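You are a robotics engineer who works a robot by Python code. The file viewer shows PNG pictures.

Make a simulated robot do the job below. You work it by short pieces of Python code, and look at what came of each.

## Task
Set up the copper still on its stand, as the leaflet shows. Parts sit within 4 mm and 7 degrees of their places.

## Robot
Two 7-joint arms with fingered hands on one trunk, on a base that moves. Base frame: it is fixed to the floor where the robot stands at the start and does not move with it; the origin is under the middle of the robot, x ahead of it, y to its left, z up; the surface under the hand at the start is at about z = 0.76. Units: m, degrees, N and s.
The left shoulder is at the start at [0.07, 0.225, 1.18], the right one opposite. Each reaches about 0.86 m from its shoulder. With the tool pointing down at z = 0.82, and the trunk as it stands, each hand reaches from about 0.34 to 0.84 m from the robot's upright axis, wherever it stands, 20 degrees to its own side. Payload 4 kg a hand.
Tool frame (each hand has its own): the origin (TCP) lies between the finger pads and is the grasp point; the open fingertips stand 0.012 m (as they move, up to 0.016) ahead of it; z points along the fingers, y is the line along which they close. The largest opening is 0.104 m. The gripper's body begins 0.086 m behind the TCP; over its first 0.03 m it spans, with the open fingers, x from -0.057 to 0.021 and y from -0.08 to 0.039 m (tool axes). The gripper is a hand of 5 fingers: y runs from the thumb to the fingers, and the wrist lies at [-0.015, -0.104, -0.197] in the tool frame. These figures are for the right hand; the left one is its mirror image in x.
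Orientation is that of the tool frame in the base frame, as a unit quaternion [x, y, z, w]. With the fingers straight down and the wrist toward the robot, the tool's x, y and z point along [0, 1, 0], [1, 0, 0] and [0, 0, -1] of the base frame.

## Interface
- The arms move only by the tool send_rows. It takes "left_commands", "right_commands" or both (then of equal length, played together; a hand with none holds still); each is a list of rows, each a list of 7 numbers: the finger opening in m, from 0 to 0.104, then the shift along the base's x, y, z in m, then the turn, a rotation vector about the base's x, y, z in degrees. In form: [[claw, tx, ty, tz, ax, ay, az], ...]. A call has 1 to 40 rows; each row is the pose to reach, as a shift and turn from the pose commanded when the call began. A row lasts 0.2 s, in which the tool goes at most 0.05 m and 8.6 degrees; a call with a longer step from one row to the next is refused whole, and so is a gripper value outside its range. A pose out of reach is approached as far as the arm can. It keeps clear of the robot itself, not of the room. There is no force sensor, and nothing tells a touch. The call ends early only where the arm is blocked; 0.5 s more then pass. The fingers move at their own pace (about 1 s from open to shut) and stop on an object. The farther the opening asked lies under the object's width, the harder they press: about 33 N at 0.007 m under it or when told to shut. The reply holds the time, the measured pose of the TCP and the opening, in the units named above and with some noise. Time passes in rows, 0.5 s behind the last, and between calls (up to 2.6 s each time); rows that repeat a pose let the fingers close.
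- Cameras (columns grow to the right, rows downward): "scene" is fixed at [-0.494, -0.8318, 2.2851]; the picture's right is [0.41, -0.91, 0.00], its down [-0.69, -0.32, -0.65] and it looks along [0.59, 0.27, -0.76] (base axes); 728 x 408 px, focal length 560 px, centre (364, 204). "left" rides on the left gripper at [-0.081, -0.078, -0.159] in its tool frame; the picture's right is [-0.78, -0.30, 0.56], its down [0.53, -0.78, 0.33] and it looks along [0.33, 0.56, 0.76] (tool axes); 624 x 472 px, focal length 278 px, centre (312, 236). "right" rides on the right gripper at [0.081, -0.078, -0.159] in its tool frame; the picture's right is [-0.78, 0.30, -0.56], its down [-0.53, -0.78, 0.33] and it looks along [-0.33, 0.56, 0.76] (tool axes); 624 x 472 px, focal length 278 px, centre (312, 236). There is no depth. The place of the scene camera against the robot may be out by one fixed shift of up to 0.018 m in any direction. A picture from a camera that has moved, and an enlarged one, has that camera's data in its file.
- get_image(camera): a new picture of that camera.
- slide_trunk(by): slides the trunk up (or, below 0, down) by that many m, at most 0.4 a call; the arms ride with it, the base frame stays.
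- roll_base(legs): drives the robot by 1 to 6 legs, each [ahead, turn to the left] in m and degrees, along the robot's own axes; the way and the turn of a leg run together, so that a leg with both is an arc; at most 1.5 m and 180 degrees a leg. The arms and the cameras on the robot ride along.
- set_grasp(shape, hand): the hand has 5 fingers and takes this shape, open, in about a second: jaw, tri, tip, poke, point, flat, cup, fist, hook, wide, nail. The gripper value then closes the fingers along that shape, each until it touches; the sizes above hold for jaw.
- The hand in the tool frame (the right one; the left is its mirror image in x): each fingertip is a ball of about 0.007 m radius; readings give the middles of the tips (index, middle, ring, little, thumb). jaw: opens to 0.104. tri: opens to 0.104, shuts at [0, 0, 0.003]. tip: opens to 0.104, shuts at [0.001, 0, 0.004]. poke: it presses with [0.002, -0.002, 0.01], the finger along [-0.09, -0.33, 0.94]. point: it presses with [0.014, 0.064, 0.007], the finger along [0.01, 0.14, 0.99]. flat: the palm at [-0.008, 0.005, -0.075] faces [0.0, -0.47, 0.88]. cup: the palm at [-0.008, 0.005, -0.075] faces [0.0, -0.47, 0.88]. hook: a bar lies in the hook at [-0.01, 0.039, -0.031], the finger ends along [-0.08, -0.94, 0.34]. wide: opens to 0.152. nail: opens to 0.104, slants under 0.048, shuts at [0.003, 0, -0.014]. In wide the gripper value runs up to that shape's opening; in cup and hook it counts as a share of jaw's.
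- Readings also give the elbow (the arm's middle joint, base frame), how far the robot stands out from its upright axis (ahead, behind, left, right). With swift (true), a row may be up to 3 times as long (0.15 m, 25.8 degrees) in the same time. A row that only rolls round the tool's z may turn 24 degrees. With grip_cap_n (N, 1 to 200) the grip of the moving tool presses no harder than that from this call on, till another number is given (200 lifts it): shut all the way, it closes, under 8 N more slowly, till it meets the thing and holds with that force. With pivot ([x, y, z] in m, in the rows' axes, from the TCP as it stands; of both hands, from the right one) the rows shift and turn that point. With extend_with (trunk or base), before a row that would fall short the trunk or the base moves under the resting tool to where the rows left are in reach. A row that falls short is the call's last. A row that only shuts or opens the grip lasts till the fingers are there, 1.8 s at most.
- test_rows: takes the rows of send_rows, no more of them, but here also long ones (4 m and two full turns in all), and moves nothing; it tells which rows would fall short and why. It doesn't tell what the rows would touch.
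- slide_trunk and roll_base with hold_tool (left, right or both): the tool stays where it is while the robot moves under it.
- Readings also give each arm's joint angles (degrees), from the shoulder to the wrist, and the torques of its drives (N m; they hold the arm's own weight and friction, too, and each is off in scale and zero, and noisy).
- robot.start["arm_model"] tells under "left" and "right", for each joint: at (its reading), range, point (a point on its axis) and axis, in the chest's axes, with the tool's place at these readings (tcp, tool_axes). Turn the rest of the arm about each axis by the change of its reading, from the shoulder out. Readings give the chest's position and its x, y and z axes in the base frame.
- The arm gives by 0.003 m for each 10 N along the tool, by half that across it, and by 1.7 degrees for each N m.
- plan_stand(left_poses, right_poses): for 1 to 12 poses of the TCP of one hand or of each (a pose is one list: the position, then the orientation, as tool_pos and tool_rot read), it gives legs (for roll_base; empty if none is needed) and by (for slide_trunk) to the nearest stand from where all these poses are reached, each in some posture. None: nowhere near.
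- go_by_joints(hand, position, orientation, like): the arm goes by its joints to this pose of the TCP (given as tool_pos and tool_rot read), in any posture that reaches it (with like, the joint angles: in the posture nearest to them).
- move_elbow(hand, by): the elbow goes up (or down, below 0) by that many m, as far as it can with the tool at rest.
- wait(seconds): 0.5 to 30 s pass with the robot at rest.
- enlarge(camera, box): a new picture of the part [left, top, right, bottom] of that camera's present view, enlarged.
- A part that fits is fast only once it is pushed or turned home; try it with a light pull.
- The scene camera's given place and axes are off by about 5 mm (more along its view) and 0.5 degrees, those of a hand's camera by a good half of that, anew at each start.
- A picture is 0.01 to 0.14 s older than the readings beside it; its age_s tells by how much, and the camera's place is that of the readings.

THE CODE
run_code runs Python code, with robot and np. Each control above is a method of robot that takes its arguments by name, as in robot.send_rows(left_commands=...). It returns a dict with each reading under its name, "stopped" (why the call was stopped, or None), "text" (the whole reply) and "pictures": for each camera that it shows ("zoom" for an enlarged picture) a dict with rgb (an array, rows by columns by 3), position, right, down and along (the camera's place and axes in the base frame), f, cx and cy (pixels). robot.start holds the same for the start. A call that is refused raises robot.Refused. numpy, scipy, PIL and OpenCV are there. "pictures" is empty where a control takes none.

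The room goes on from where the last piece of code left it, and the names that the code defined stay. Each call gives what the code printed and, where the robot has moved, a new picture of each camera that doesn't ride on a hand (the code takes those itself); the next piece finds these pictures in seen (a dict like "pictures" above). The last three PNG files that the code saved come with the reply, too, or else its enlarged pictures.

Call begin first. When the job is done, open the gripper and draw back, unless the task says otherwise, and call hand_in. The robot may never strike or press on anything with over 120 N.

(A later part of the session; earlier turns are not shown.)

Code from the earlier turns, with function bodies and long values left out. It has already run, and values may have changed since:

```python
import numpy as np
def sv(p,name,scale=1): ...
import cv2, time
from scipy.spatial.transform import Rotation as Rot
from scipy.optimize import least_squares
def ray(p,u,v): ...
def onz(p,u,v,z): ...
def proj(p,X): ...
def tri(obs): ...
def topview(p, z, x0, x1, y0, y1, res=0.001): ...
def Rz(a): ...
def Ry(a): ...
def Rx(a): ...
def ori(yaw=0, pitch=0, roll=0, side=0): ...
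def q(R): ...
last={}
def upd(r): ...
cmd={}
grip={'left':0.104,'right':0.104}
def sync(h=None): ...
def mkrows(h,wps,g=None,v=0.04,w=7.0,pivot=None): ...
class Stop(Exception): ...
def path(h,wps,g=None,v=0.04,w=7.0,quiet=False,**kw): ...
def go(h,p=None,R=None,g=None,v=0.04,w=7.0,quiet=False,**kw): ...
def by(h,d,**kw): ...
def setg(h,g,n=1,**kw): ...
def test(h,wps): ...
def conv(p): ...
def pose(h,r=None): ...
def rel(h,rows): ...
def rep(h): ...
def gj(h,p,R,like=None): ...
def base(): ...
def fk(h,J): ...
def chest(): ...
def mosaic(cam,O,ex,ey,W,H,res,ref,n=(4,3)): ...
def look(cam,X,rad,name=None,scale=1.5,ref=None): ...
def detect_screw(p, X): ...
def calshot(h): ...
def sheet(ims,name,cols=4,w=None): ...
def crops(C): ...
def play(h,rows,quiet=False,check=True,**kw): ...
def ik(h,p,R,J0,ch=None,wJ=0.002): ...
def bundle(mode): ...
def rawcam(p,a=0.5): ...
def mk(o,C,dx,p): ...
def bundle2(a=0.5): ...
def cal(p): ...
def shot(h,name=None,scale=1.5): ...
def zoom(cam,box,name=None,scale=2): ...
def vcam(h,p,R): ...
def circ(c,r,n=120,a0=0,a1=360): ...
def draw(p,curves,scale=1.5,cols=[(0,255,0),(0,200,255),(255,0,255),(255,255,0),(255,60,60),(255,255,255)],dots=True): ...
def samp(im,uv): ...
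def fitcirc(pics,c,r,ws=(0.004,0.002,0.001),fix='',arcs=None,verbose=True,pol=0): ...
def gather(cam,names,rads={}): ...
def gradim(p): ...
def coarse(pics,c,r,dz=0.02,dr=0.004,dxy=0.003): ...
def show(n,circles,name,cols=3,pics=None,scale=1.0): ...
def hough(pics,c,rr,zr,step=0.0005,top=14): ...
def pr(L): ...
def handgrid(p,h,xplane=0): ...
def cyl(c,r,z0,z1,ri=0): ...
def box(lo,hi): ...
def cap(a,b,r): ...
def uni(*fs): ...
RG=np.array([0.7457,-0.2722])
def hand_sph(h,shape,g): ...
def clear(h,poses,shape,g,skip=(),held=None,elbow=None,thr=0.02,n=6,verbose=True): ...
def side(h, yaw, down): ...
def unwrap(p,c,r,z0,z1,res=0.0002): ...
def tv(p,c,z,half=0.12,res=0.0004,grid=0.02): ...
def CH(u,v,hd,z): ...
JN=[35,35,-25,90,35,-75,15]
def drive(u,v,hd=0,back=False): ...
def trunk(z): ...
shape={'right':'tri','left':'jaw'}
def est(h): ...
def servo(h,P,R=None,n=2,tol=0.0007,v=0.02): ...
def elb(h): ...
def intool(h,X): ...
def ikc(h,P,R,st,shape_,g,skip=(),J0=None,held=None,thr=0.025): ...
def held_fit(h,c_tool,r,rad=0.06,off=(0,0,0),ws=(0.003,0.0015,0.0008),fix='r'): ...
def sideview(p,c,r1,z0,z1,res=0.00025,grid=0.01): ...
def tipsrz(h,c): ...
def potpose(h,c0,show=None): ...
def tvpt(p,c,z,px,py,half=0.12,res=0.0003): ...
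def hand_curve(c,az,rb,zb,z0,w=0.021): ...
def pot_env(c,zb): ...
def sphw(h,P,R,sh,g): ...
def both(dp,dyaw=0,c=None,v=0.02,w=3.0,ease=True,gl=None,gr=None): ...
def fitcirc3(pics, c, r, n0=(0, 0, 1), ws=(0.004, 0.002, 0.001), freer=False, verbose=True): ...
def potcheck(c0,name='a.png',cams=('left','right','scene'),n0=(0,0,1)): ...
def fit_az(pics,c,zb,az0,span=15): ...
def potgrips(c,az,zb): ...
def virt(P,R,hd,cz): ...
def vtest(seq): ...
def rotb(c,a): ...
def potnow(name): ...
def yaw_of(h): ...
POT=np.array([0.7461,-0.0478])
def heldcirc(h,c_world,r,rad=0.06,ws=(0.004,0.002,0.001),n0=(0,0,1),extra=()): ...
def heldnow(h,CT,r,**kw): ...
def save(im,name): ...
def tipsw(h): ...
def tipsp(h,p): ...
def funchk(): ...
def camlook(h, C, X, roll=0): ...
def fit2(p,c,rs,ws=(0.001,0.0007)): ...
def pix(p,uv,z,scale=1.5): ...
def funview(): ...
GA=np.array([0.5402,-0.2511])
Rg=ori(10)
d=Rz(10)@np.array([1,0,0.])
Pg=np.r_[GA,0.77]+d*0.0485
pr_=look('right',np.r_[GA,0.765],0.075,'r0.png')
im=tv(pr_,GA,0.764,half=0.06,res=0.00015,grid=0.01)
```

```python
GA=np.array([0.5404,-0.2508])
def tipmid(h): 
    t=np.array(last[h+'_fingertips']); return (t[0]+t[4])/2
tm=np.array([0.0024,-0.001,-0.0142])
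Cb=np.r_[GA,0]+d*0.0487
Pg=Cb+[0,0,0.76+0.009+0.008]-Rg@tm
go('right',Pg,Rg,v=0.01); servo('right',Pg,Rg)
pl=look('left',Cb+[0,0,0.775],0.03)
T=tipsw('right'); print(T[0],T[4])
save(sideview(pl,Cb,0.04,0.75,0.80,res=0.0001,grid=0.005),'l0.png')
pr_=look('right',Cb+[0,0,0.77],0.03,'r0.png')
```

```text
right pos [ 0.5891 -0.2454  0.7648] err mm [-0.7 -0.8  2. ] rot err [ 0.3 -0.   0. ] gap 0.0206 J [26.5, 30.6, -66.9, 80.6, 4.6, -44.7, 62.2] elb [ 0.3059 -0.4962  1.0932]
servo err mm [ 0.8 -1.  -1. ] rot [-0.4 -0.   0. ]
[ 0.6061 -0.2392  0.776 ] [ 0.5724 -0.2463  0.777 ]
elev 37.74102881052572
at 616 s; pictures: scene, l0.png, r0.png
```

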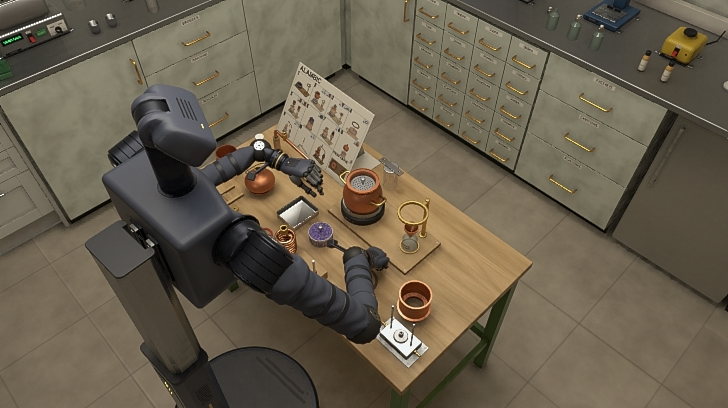

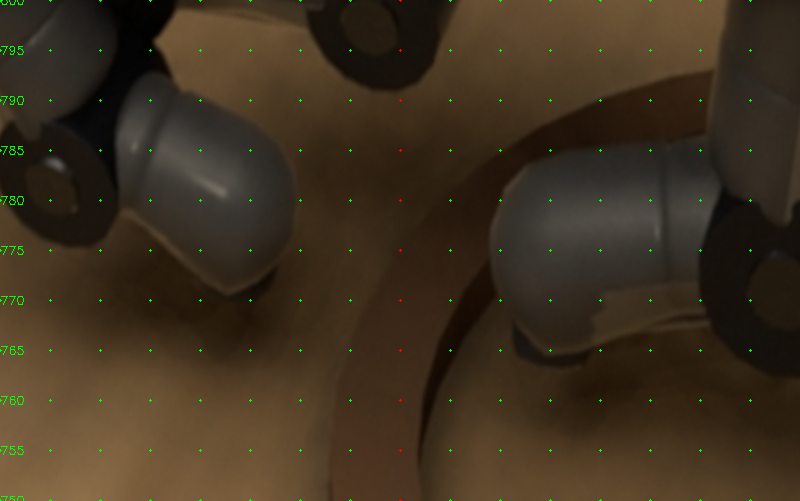

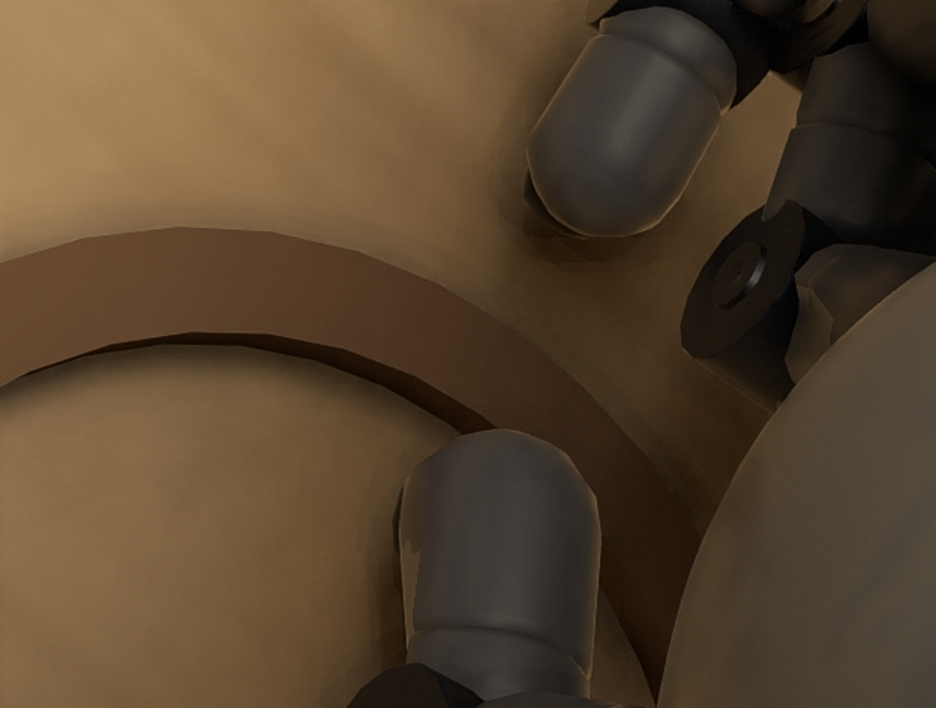

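```python
by('right',[0,0,0.03],v=0.015,quiet=True)
Rg=ori(-5); d=Rz(-5)@np.array([1,0,0.])
Cb=np.r_[GA,0]-d*0.0487
Pg=Cb+[0,0,0.76+0.009+0.008]-Rg@tm
clear('right',[cmd['right'],(Pg+[0,0,0.03],Rg),(Pg,Rg)],'nail',0.05,skip=('gask','table'),thr=0.03)
path('right',[(Pg+[0,0,0.03],Rg)],v=0.02,w=4,quiet=True)
go('right',Pg,Rg,v=0.01); servo('right',Pg,Rg)
pl=look('left',Cb+[0,0,0.775],0.03)
T=tipsw('right'); print(T[0],T[4],(T[0]+T[4])/2-Cb)
if pl is not None: save(sideview(pl,Cb,0.05,0.75,0.80,res=0.0001,grid=0.005),'l0.png')
pr_=look('right',Cb+[0.03,0,0.77],0.07)
T,tp,tR=tipsp('right',pr_)
xo=fitcirc([pr_],np.r_[GA,0.764],0.053,ws=(0.002,0.001),fix='z',arcs=[(10,170)])
save(draw(pr_,[circ(xo[:3],xo[3]),T[0],T[4]]),'r0.png')
```

```text
clear: cart 28mm @0.87 [  3 -48 -53]
right pos [ 0.4927 -0.2519  0.7645] err mm [ 0.  -2.9  1.7] rot err [0.1 0.2 0.1] gap 0.0206 J [13.0, 32.5, -64.6, 95.4, -11.9, -62.0, 81.9] elb [ 0.2397 -0.5082  1.0718]
servo err mm [ 0.2 -1.  -0.7] rot [-0.2 -0.3  0. ]
[ 0.5095 -0.248   0.7764] [ 0.4751 -0.2462  0.7772] [ 0.0004 -0.0005  0.7768]
elev 39.69751621291964
circle [ 0.5406 -0.2508  0.764 ] r 0.0529 med|e| 0.04 inl 1.00
at 621 s; pictures: scene, l0.png, r0.png
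```

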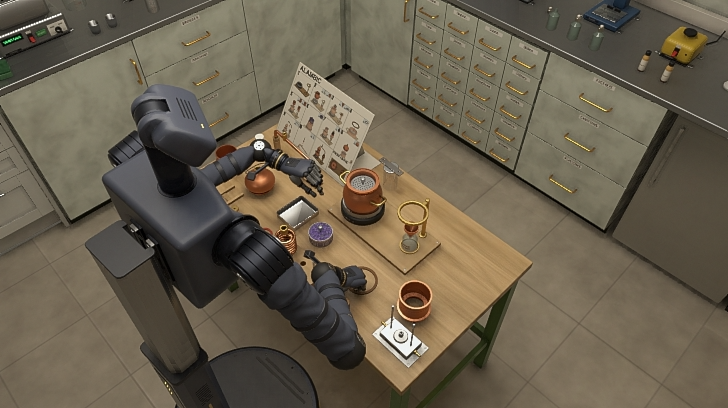

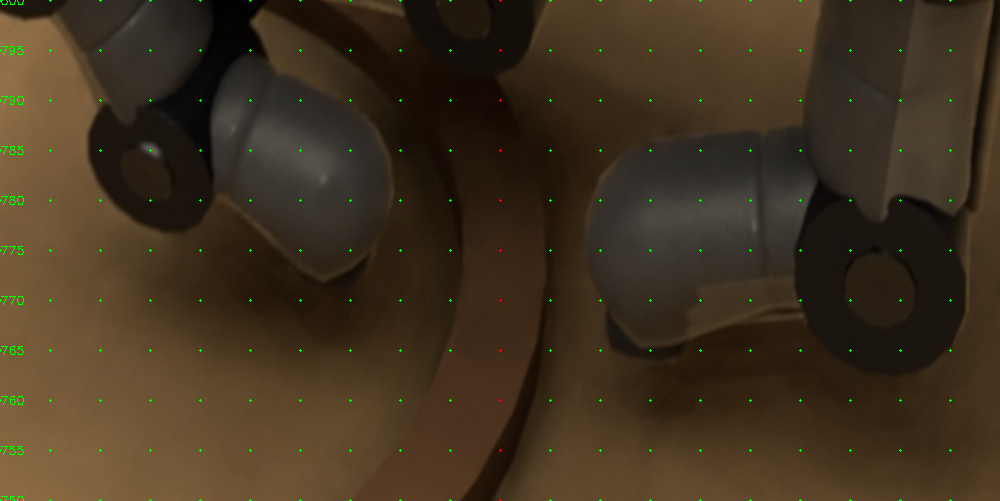

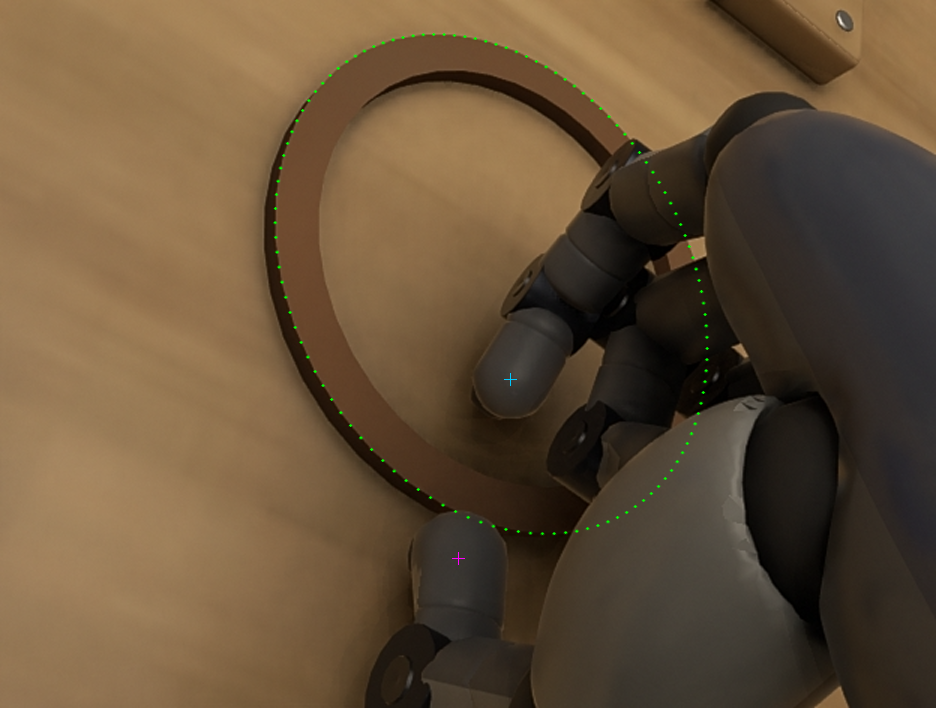

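```python
def tq(h): return np.array(last[h+'_joint torques'])
for i,dz in enumerate([0.004,0.002,0.0015,0.001,0.001]):
    by('right',[0,0,-dz],v=0.002,quiet=True)
    ft=np.array(last['right_fingertips']); T=tipsw('right')
    print(i,'cmd z %.4f'%cmd['right'][0][2],'tips z',np.round(T[[0,4],2],4),'ft',ft[0],ft[4],'tq',tq('right'))
pl=look('left',Cb+[0,0,0.77],0.03)
save(sideview(pl,Cb,0.05,0.745,0.795,res=0.0001,grid=0.005),'l0.png')
```

```text
0 cmd z 0.7582 tips z [0.7735 0.7743] ft [ 0.0034  0.0164 -0.0142] [ 0.0023 -0.018  -0.0152] tq [ 6.39  1.95  3.31  3.82 -0.53  0.09 -0.02]
1 cmd z 0.7562 tips z [0.7713 0.7721] ft [ 0.0034  0.0164 -0.0142] [ 0.0023 -0.018  -0.0152] tq [ 5.6   1.64  3.23  3.78 -0.61  0.15  0.04]
2 cmd z 0.7547 tips z [0.7692 0.7701] ft [ 0.0034  0.0164 -0.0142] [ 0.0023 -0.018  -0.0152] tq [ 6.27  1.84  3.27  3.78 -0.6   0.16  0.04]
3 cmd z 0.7537 tips z [0.7681 0.7688] ft [ 0.0034  0.0164 -0.0142] [ 0.0023 -0.018  -0.0152] tq [ 5.67  1.62  3.35  3.8  -0.58  0.13  0.04]
4 cmd z 0.7527 tips z [0.7671 0.7678] ft [ 0.0034  0.0164 -0.0142] [ 0.0023 -0.018  -0.0152] tq [ 6.36  1.83  3.27  3.92 -0.53  0.11  0.01]
elev 40.18843962764503
at 624 s; pictures: scene, l0.png
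```

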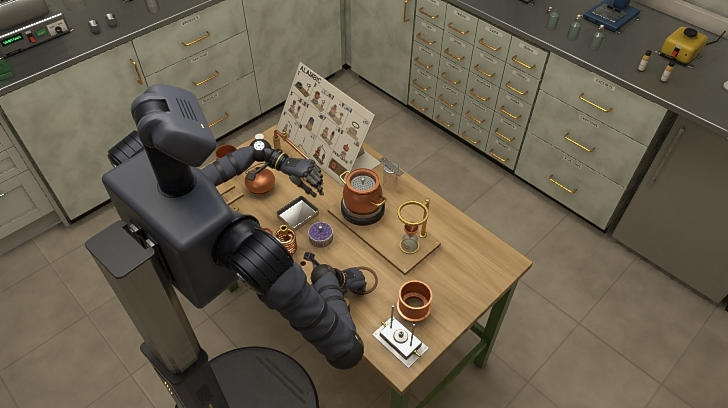

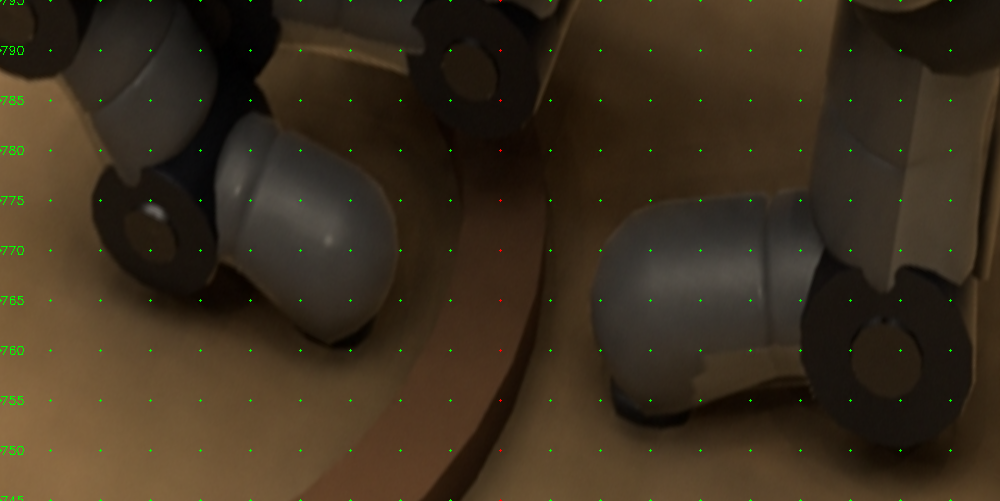

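```python
for i,dz in enumerate([0.001,0.001]):
    by('right',[0,0,-dz],v=0.002,quiet=True)
    ft=np.array(last['right_fingertips']); T=tipsw('right')
    print(i,'cmd z %.4f'%cmd['right'][0][2],'tips z',np.round(T[[0,4],2],4),'ft',ft[0],ft[4],'tq',tq('right'))
pl=look('left',Cb+[0,0,0.77],0.03)
save(sideview(pl,Cb,0.05,0.745,0.795,res=0.0001,grid=0.005),'l0.png')
```

```text
0 cmd z 0.7517 tips z [0.7671 0.7678] ft [ 0.0034  0.0164 -0.0142] [ 0.0023 -0.018  -0.0152] tq [ 6.23  1.77  3.32  3.82 -0.51  0.07  0.01]
1 cmd z 0.7507 tips z [0.7667 0.7675] ft [ 0.0034  0.0164 -0.0142] [ 0.0023 -0.018  -0.0152] tq [ 5.42  1.73  3.13  3.53 -0.43  0.15  0.03]
elev 40.18131404312097
at 625 s; pictures: scene, l0.png
```

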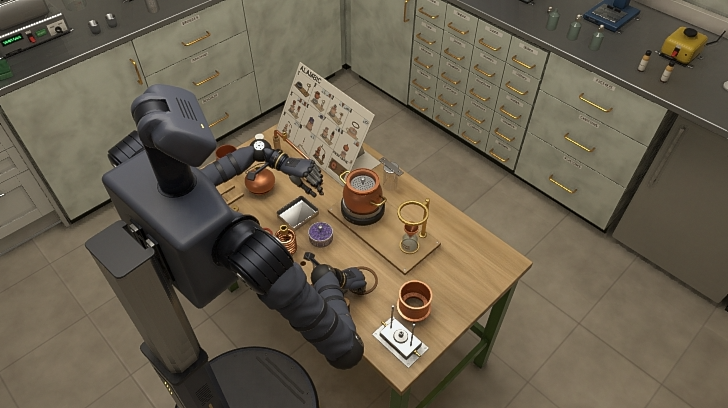

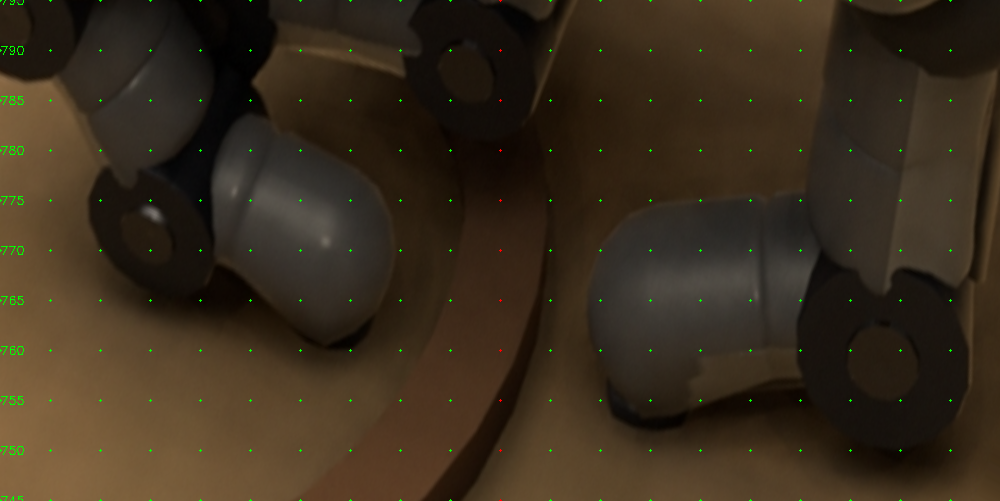

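```python
setg('right',0.0,n=1,grip_cap_n=5)
print(last['right_fingertips'][0],last['right_fingertips'][4])
pl=look('left',Cb+[0,0,0.77],0.03)
a=sideview(pl,Cb,0.05,0.745,0.795,res=0.0001,grid=0.005)
by('right',[0,0,0.018],v=0.006)
pl=look('left',Cb+[0.03,0,0.78],0.06)
b=sideview(pl,Cb+[0.03,0,0],0.075,0.735,0.825,res=0.00015,grid=0.005)
save(np.vstack([a[:,:999],b[:,:999]]),'l0.png')
pr_=look('right',Cb+[0.03,0,0.78],0.07,'r0.png')
```

```text
right pos [ 0.4942 -0.2493  0.7535] err mm [ 1.8 -1.8  2.8] rot err [ 0.1 -0.2  0.1] gap 0.0101 J [12.7, 31.1, -64.7, 92.9, -13.6, -60.8, 82.6] elb [ 0.2386 -0.4994  1.0624]
[0.0043, 0.0097, -0.0138] [0.0032, -0.0128, -0.0147]
elev 40.17076467605402
right pos [ 0.4931 -0.2478  0.7699] err mm [ 0.7 -0.3  1.2] rot err [ 0.  -0.3 -0. ] gap 0.0 J [13.5, 32.6, -65.2, 96.6, -12.1, -63.6, 82.0] elb [ 0.242  -0.5085  1.0699]
elev 38.706994841386674
at 627 s; pictures: scene, l0.png, r0.png
```

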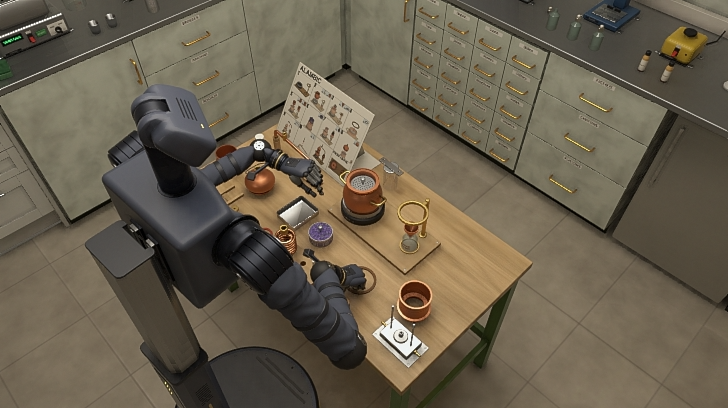

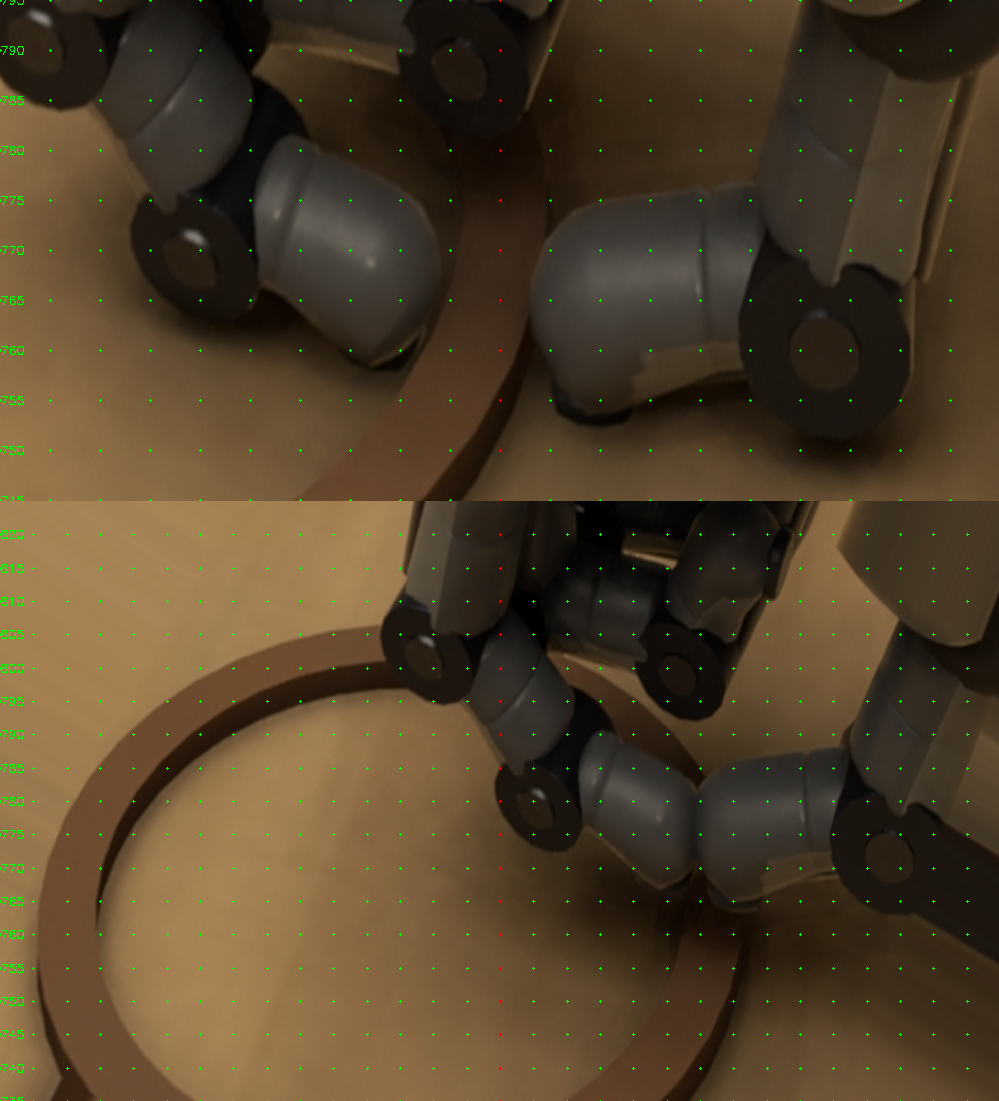

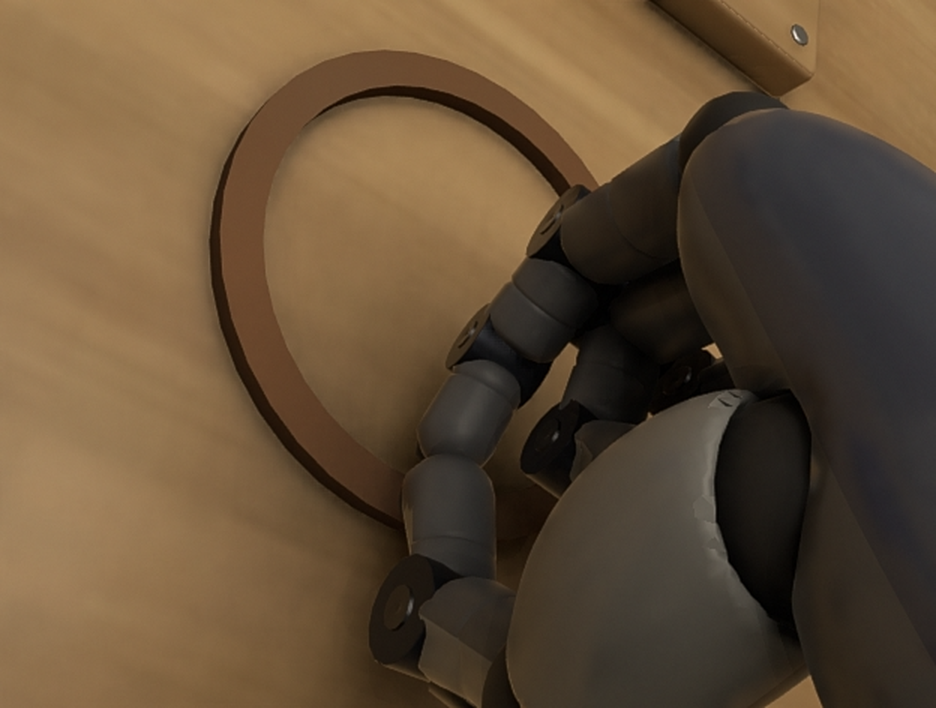

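```python
setg('right',0.018,n=2,quiet=True)
pr_=look('right',Cb+[0.03,0,0.77],0.07)
T,tp,tR=tipsp('right',pr_)
xo=fitcirc([pr_],np.r_[GA,0.764],0.053,ws=(0.003,0.002,0.001),fix='zr',arcs=[(10,150)])
GA=xo[:2].copy(); Cb=np.r_[GA,0]-d*0.0487
e=Cb-(T[0]+T[4])/2+Rg[:,0]*-0.001; e[2]=0; print(e)
go('right',np.r_[(cmd['right'][0]+e)[:2],0.7507],v=0.004)
T=tipsw('right'); print(T[[0,4]])
setg('right',0.0,n=1,grip_cap_n=5,quiet=True)
for i in range(4):
    setg('right',0.0,n=2,quiet=True); print(last['right_finger_gap'],last['right_fingertips'][0],last['right_fingertips'][4],pose('right')[0])
pl=look('left',Cb+[0,0,0.77],0.03)
save(sideview(pl,Cb,0.05,0.745,0.795,res=0.0001,grid=0.005),'l0.png')
pr_=look('right',Cb+[0.0,0,0.77],0.03,'r0.png')
```

```text
circle [ 0.5383 -0.2474  0.764 ] r 0.0530 med|e| 0.06 inl 1.00
[-0.0023  0.0018  0.    ]
right pos [ 0.49   -0.2473  0.7532] err mm [-0.2 -1.6  2.5] rot err [ 0.2 -0.2 -0. ] gap 0.018 J [12.7, 31.3, -65.3, 93.3, -13.8, -61.4, 83.1] elb [ 0.2391 -0.5001  1.0661]
[[ 0.5058 -0.2461  0.7672]
 [ 0.4721 -0.2423  0.7683]]
0.0038 [0.0043, 0.0068, -0.0144] [0.0039, -0.012, -0.0152] [ 0.4903 -0.2469  0.7532]
0.0036 [0.0043, 0.0068, -0.0144] [0.0017, -0.0127, -0.0153] [ 0.4904 -0.2468  0.7533]
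0.0036 [0.0043, 0.0068, -0.0144] [0.0017, -0.0127, -0.0153] [ 0.4904 -0.2469  0.7533]
0.0036 [0.0043, 0.0068, -0.0144] [0.0017, -0.0127, -0.0153] [ 0.4904 -0.2469  0.7532]
elev 40.47157575824187
at 632 s; pictures: scene, l0.png, r0.png
```

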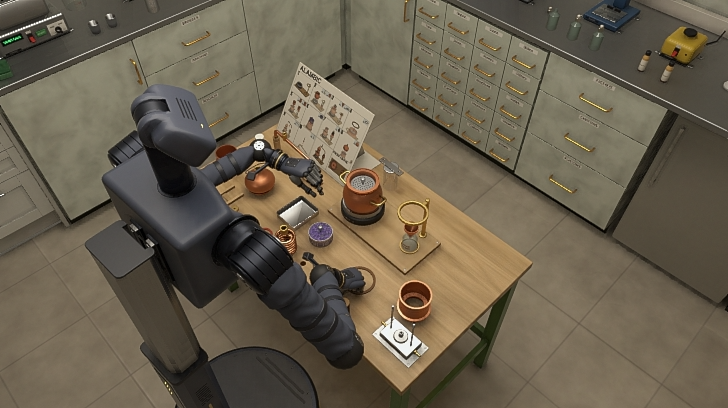

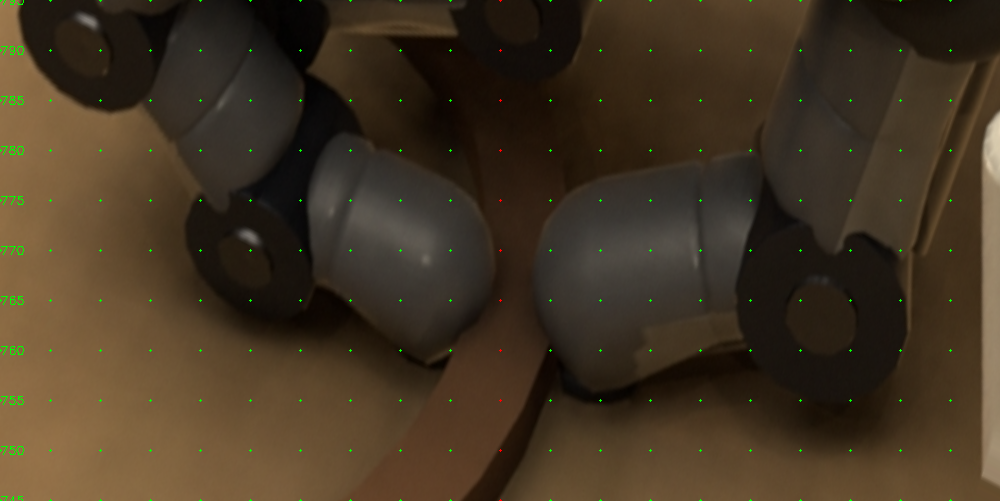

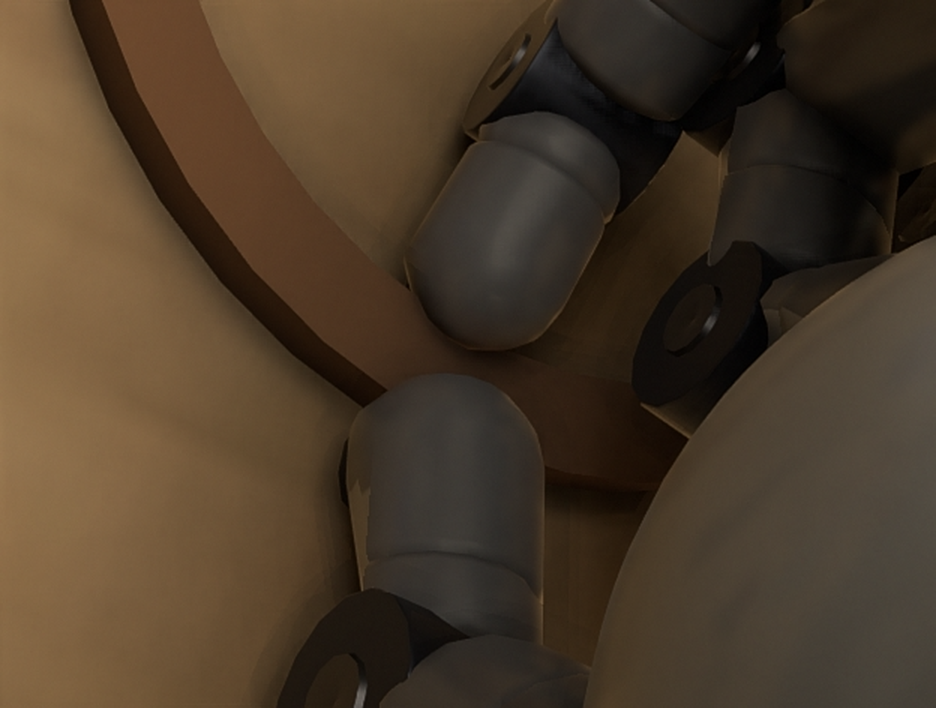

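```python
by('right',[0,0,0.024],v=0.008)
upd(robot.wait(seconds=0.5))
print(last['right_finger_gap'])
pl=look('left',Cb+[0.045,0,0.78],0.07)
save(sideview(pl,Cb+[0.045,0,0],0.075,0.725,0.835,res=0.00015,grid=0.005),'l0.png')
pr_=look('right',Cb+[0.045,0,0.785],0.07,'r0.png')
```

```text
right pos [ 0.4896 -0.2466  0.7772] err mm [-0.6 -0.9  2.5] rot err [ 0.2 -0.1  0.1] gap 0.0029 J [12.8, 32.8, -64.4, 98.4, -12.1, -64.8, 81.3] elb [ 0.2396 -0.5104  1.0715]
0.0029
elev 38.70235150243178
at 634 s; pictures: scene, l0.png, r0.png
```

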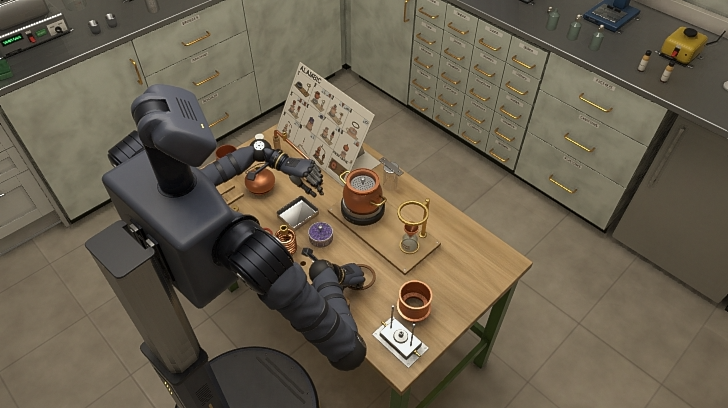

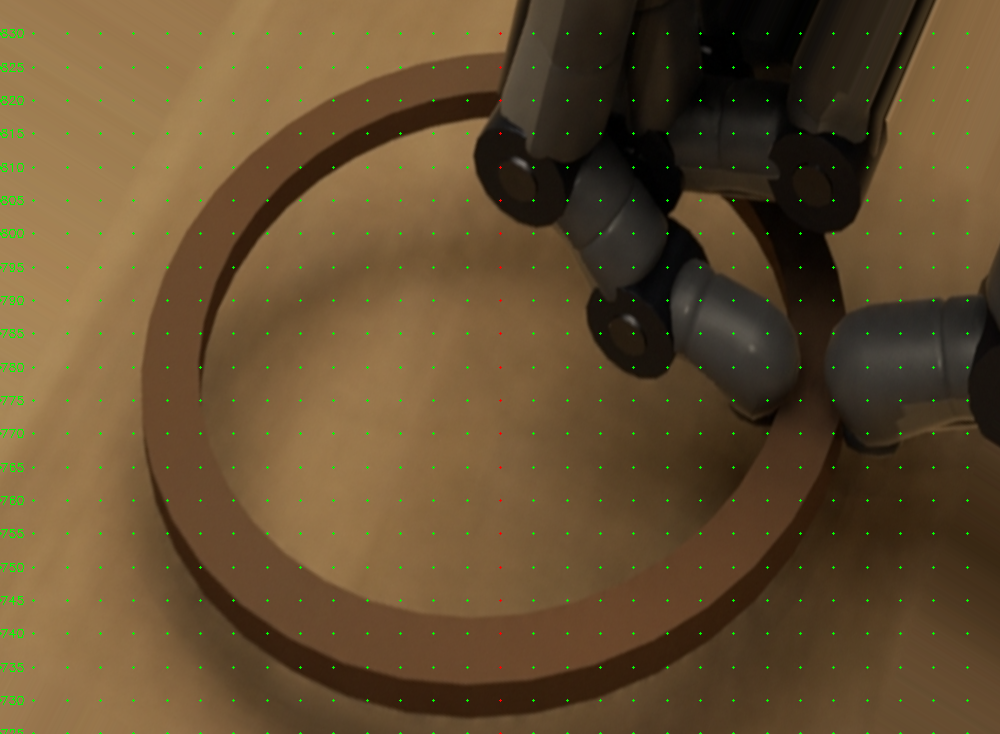

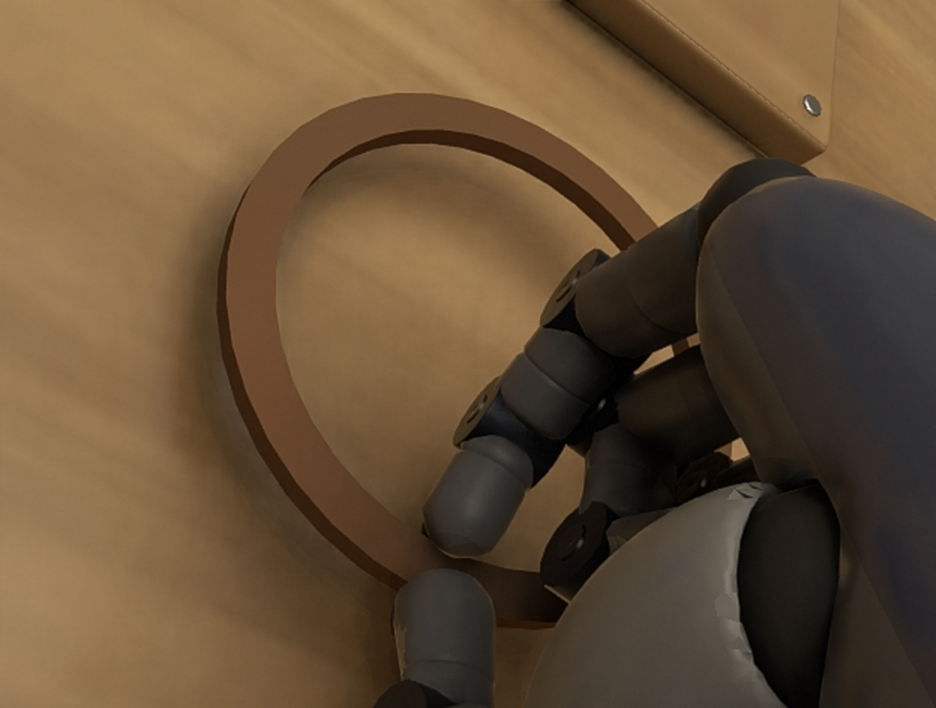

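```python
def basis(n):
    n=np.array(n,float)/np.linalg.norm(n); a=np.array([1,0,0.])-n*n[0]; a/=np.linalg.norm(a); return a,np.cross(n,a),n
def fitrev(pics,c,rings,n0=(0,0,1),ws=(0.002,0.001,0.0007),fix='',verbose=True):
    # rings: list of (r,dz[,arcs per pic]) ; returns centre, normal, curves
    n0=np.array(n0,float); x=np.r_[c,n0[0]/n0[2],n0[1]/n0[2]].astype(float); free=[i for i,k in enumerate('xyzab') if k not in fix]
    ims=[cv2.GaussianBlur(np.asarray(p['rgb']).astype(np.float32),(0,0),0.8) for p in pics]
    def pts(x,r,dz,t):
        a,b,n=basis([x[3],x[4],1]); return x[:3]+n*dz+r*(np.cos(t)[:,None]*a+np.sin(t)[:,None]*b)
    for w in ws:
        obs=[]
        for k,(p,im) in enumerate(zip(pics,ims)):
            H,W=im.shape[:2]
            for rg in rings:
                r,dz=rg[:2]; arc=rg[2][k] if len(rg)>2 else (0,360)
                if arc is None: continue
                t=np.radians(np.arange(arc[0],arc[1],3.0)); P=pts(x,r,dz,t); uv=proj(p,P); tg=proj(p,pts(x,r,dz,t+0.01))-uv; tg/=np.linalg.norm(tg,axis=1)[:,None]; nr=np.stack([-tg[:,1],tg[:,0]],1)
                sc=p['f']/((P-p['position'])@p['along']); ss=np.linspace(-1,1,41)
                U=uv[:,None,:]+nr[:,None,:]*(ss[None,:]*w*sc[:,None])[:,:,None]; I=samp(im,U)
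                g=np.linalg.norm(np.gradient(I,axis=1),axis=2)*np.exp(-ss**2*0.7); j=g.argmax(1)
                ok=(j>0)&(j<40)&(uv[:,0]>3)&(uv[:,0]<W-3)&(uv[:,1]>3)&(uv[:,1]<H-3)&(g.max(1)>0.25*np.median(g.max(1)))
                obs.append((p,r,dz,t[ok],U[np.arange(len(t)),j][ok],nr[ok],sc[ok]))
        def f(y):
            xx=x.copy(); xx[free]=y
            return np.concatenate([((proj(p,pts(xx,r,dz,t))-U)*nr).sum(1)/sc*1000 for p,r,dz,t,U,nr,sc in obs if len(t)])
        s=least_squares(f,x[free],loss='cauchy',f_scale=max(0.15,w*150),x_scale=np.array([.001,.001,.001,.02,.02])[free]); x[free]=s.x
    e=f(s.x); n=basis([x[3],x[4],1])[2]
    if verbose: print('rev c',x[:3],'tilt deg',np.round(np.degrees(np.arctan(x[3:])),1),'med %.2f inl %.2f'%(np.median(abs(e)),np.mean(abs(e)<0.4)))
    return x[:3].copy(),n,[pts(x,rg[0],rg[1],np.radians(np.arange(0,360,5.))) for rg in rings]
GR=[(0.053,0),(0.0443,0)]
c0=np.array([0.5385,-0.247,0.7805])
c,n,cv_=fitrev([pr_,pl],c0,[(0.053,0,[(-30,150),(-60,160)]),(0.0443,0,[(-30,150),(-60,160)])],n0=(0.15,0,1),ws=(0.003,0.002,0.001,0.0007))
sheet([draw(pr_,cv_,1.2),draw(pl,cv_,1.2)],'r0.png',2)
```

```text
rev c [ 0.5363 -0.2456  0.7816] tilt deg [3.6 2.5] med 0.16 inl 0.84
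at 634 s; pictures: r0.png
```

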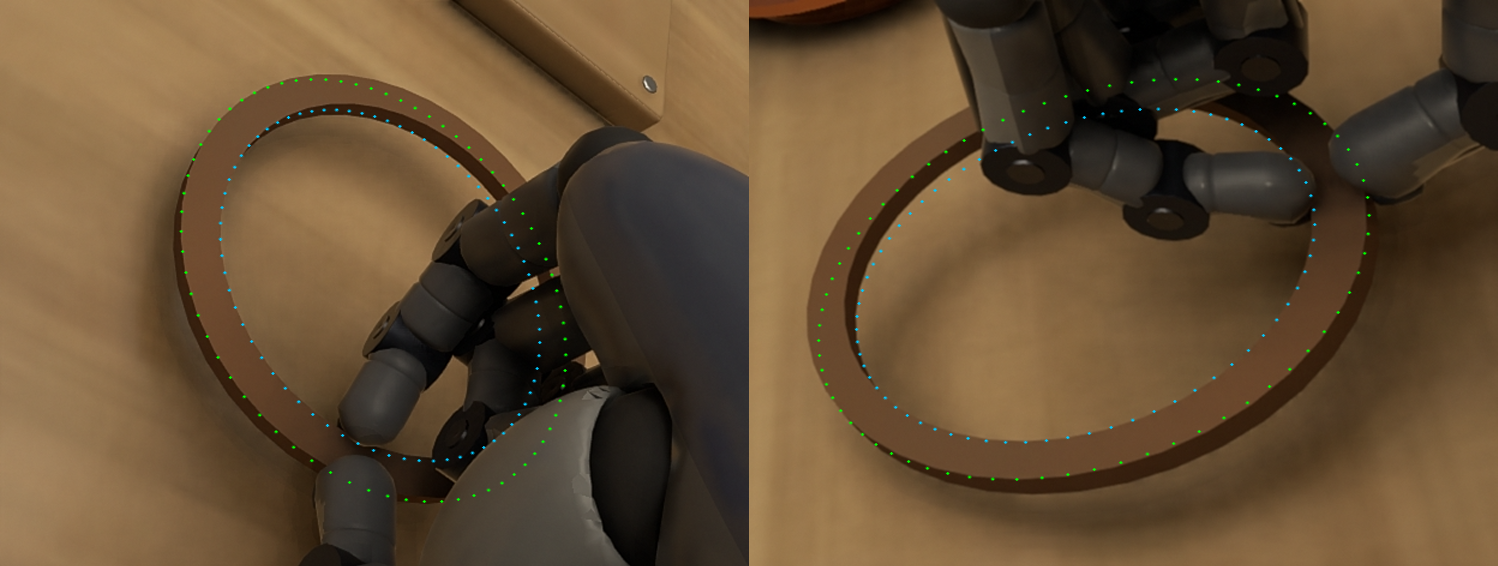

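```python
def revscore(pics,c,n,rings):
    a,b,n=basis(n); tot=[]
    for k,p in enumerate(pics):
        if '_g' not in p: p['_g']=cv2.GaussianBlur(np.asarray(p['rgb']).astype(np.float32),(0,0),1.0)
        im=p['_g']; H,W=im.shape[:2]
        for rg in rings:
            r,dz=rg[:2]; arc=rg[2][k] if len(rg)>2 else (0,360)
            if arc is None: continue
            t=np.radians(np.arange(arc[0],arc[1],3.0)); f=lambda t: c+n*dz+r*(np.cos(t)[:,None]*a+np.sin(t)[:,None]*b)
            uv=proj(p,f(t)); tg=proj(p,f(t+0.01))-uv; tg/=np.linalg.norm(tg,axis=1)[:,None]; nr=np.stack([-tg[:,1],tg[:,0]],1)
            I=samp(im,uv[:,None,:]+nr[:,None,:]*np.array([-1.2,1.2])[None,:,None]); g=np.linalg.norm(I[:,0]-I[:,1],axis=1)
            g*=(uv[:,0]>3)&(uv[:,0]<W-3)&(uv[:,1]>3)&(uv[:,1]<H-3); tot.append(np.minimum(g,12))
    return np.concatenate(tot).mean()
def fitms(pics,c,rings,n0=(0,0,1),sp=(0.002,0.002,0.003),sa=0.05,N=16,ws=(0.002,0.001,0.0006),fix=''):
    rs=np.random.RandomState(0); best=[]
    m=np.array([k not in fix for k in 'xyzab'])*1.0
    for i in range(N):
        e=rs.randn(5)*np.r_[sp,sa,sa]*m*(i>0)
        try: cc,n,cv_=fitrev(pics,np.array(c)+e[:3],rings,np.array(n0)/n0[2]+np.r_[e[3:],0],ws,fix,verbose=False)
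        except Exception as ex: continue
        best.append((revscore(pics,cc,n,rings),cc,n,cv_))
    best.sort(key=lambda t:-t[0]); s,cc,n,cv_=best[0]
    print('fit c',cc,'tilt',np.round(np.degrees(np.arctan(n[:2]/n[2])),1),'scores',[round(b[0],1) for b in best[:5]])
    return cc,n,cv_
GRa=[(0.053,0,[(-30,150),(-60,160)]),(0.0443,0,[(-30,150),(-60,160)])]
c,n,cv_=fitms([pr_,pl],[0.5385,-0.247,0.785],GRa)
sheet([draw(pr_,cv_,1.2),draw(pl,cv_,1.2)],'r0.png',2)
upd(robot.wait(seconds=3))
pl=look('left',c,0.07); pr_=look('right',c,0.07)
c,n,cv_=fitms([pr_,pl],c,GRa,n0=n,N=8); print(last['right_finger_gap'])
T,tp,tR=tipsp('right',pr_); CTG,NTG=tR.T@(c-tp),tR.T@n; print(CTG,NTG)
```

```text
fit c [ 0.5365 -0.2455  0.7848] tilt [1.9 6.6] scores [np.float32(11.5), np.float32(11.5), np.float32(11.5), np.float32(11.5), np.float32(11.5)]
fit c [ 0.5366 -0.2454  0.7847] tilt [1.8 6.6] scores [np.float32(11.6), np.float32(11.6), np.float32(11.6), np.float32(11.5), np.float32(8.7)]
0.0029
[ 0.0054  0.0465 -0.0075] [ 0.1155  0.027  -0.9929]
at 637 s; pictures: scene, r0.png
```

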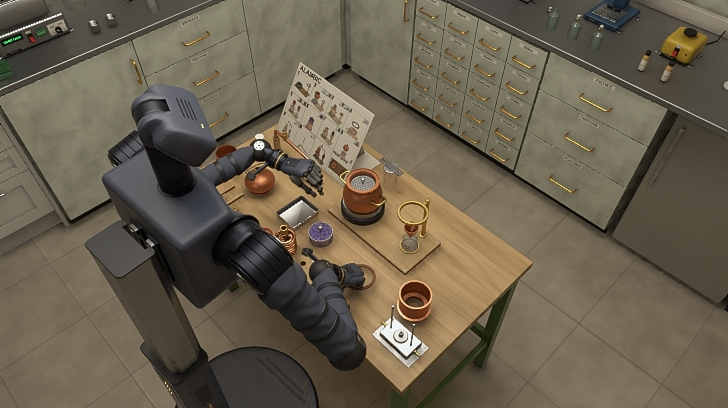

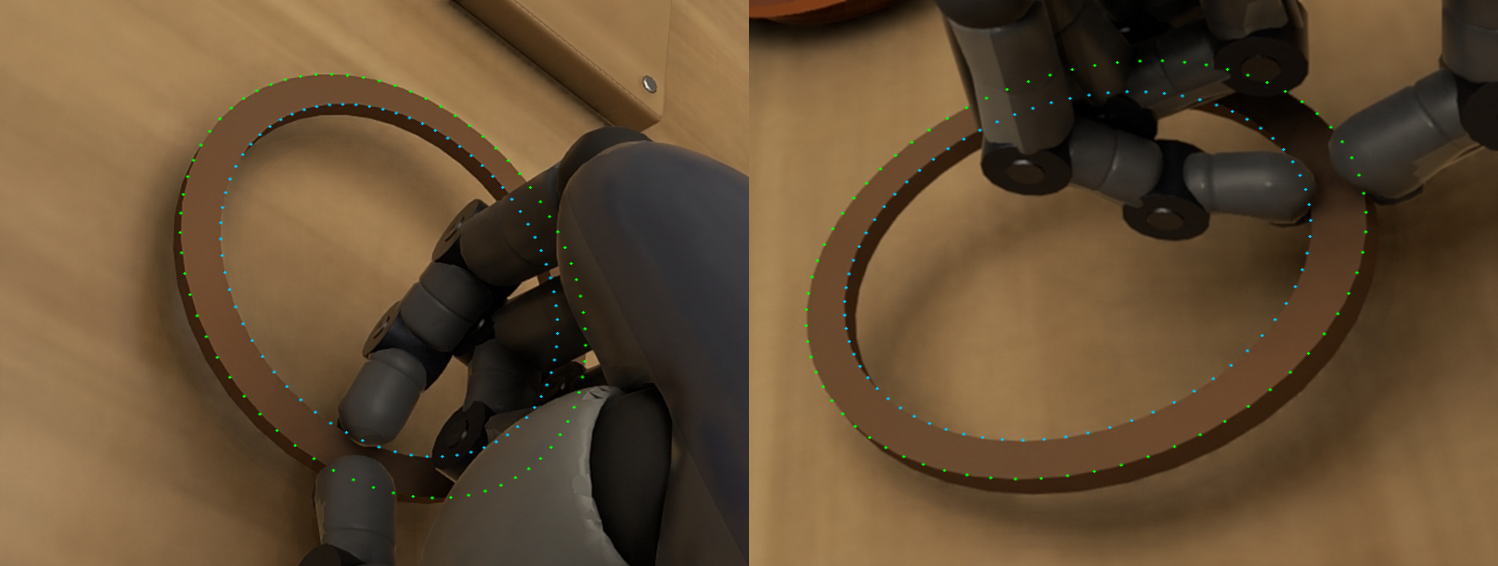

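```python
def level(R,nt,want=(0,0,1)):
    n=R@nt; w=np.array(want,float)/np.linalg.norm(want); ax=np.cross(n,w); s=np.linalg.norm(ax)
    return (Rot.from_rotvec(ax/s*np.arcsin(s)).as_matrix() if s>1e-9 else np.eye(3))@R
PO=np.array([0.7457,-0.0477])
Rl=ori(-62,42); Pl=np.array([0.68,0.19,1.0])
cam=vcam('left',Pl,Rl); print(cam['position'],proj(cam,np.r_[PO,0.93]),ik('left',Pl,Rl,last['left_joint angles']))
clear('left',[cmd['left'],(Pl,Rl)],'tip',0.02,thr=0.05)
go('left',Pl,Rl,v=0.04)
Rp=level(ori(-3),NTG,(0.02,0,1)); Pp=np.r_[PO,0.96]-Rp@CTG
print(ik('right',Pp,Rp,last['right_joint angles']))
path('right',[(cmd['right'][0]+[0,0,0.06],None),([0.52,-0.21,0.96],Rp),(Pp,Rp)],v=0.015,w=2)
servo('right',Pp,Rp)
tp,tR=est('right'); c=tp+tR@CTG
pl=look('left',c-[0,0,0.015],0.075); pr_=look('right',c-[0,0,0.015],0.075)
c,n,cv_=fitms([pr_,pl],c,GRa,n0=tR@NTG,N=8,sp=(0.001,0.001,0.001),sa=0.02); print(last['right_finger_gap'])
sheet([draw(pr_,cv_+[circ(np.r_[PO,0.928],0.057,60)],1.2),draw(pl,cv_+[circ(np.r_[PO,0.928],0.057,60)],1.2)],'r0.png',2)
```

```text
[0.5361 0.2967 1.0648] [399.1862 217.787 ] (array([ 37.0893,  28.8562,  -5.551 ,  44.0362, 106.1612, -81.3179, -94.8578]), np.float64(0.016848051283351435), np.float64(0.006086857752855959))
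clear: free
left pos [0.6809 0.1896 1.0019] err mm [ 0.9 -0.4  1.9] rot err [ 0.2  0.5 -0.3] gap 0.0173 J [37.7, 28.7, -5.5, 43.6, 105.4, -81.8, -94.5] elb [0.3169 0.2669 1.13  ]
(array([ 45.8871,   1.2116, -56.5133,  69.1768,   8.4257, -71.8144,  62.9443]), np.float64(0.0073360264329142295), np.float64(0.002894483692572181))
right pos [ 0.6995 -0.0504  0.9517] err mm [ 0.4 -0.7  0.1] rot err [-0.   0.  -0.4] gap 0.0013 J [46.9, 2.1, -58.5, 69.5, 9.8, -71.9, 64.6] elb [ 0.4034 -0.3281  1.1312]
servo err mm [-0.4 -2.1 -1.2] rot [ 0.1 -0.  -0. ]
fit c [ 0.7455 -0.0515  0.9582] tilt [0.8 2.1] scores [np.float32(8.7), np.float32(7.9), np.float32(7.9), np.float32(7.3), np.float32(7.2)]
0.0013
at 648 s; pictures: scene, r0.png
```

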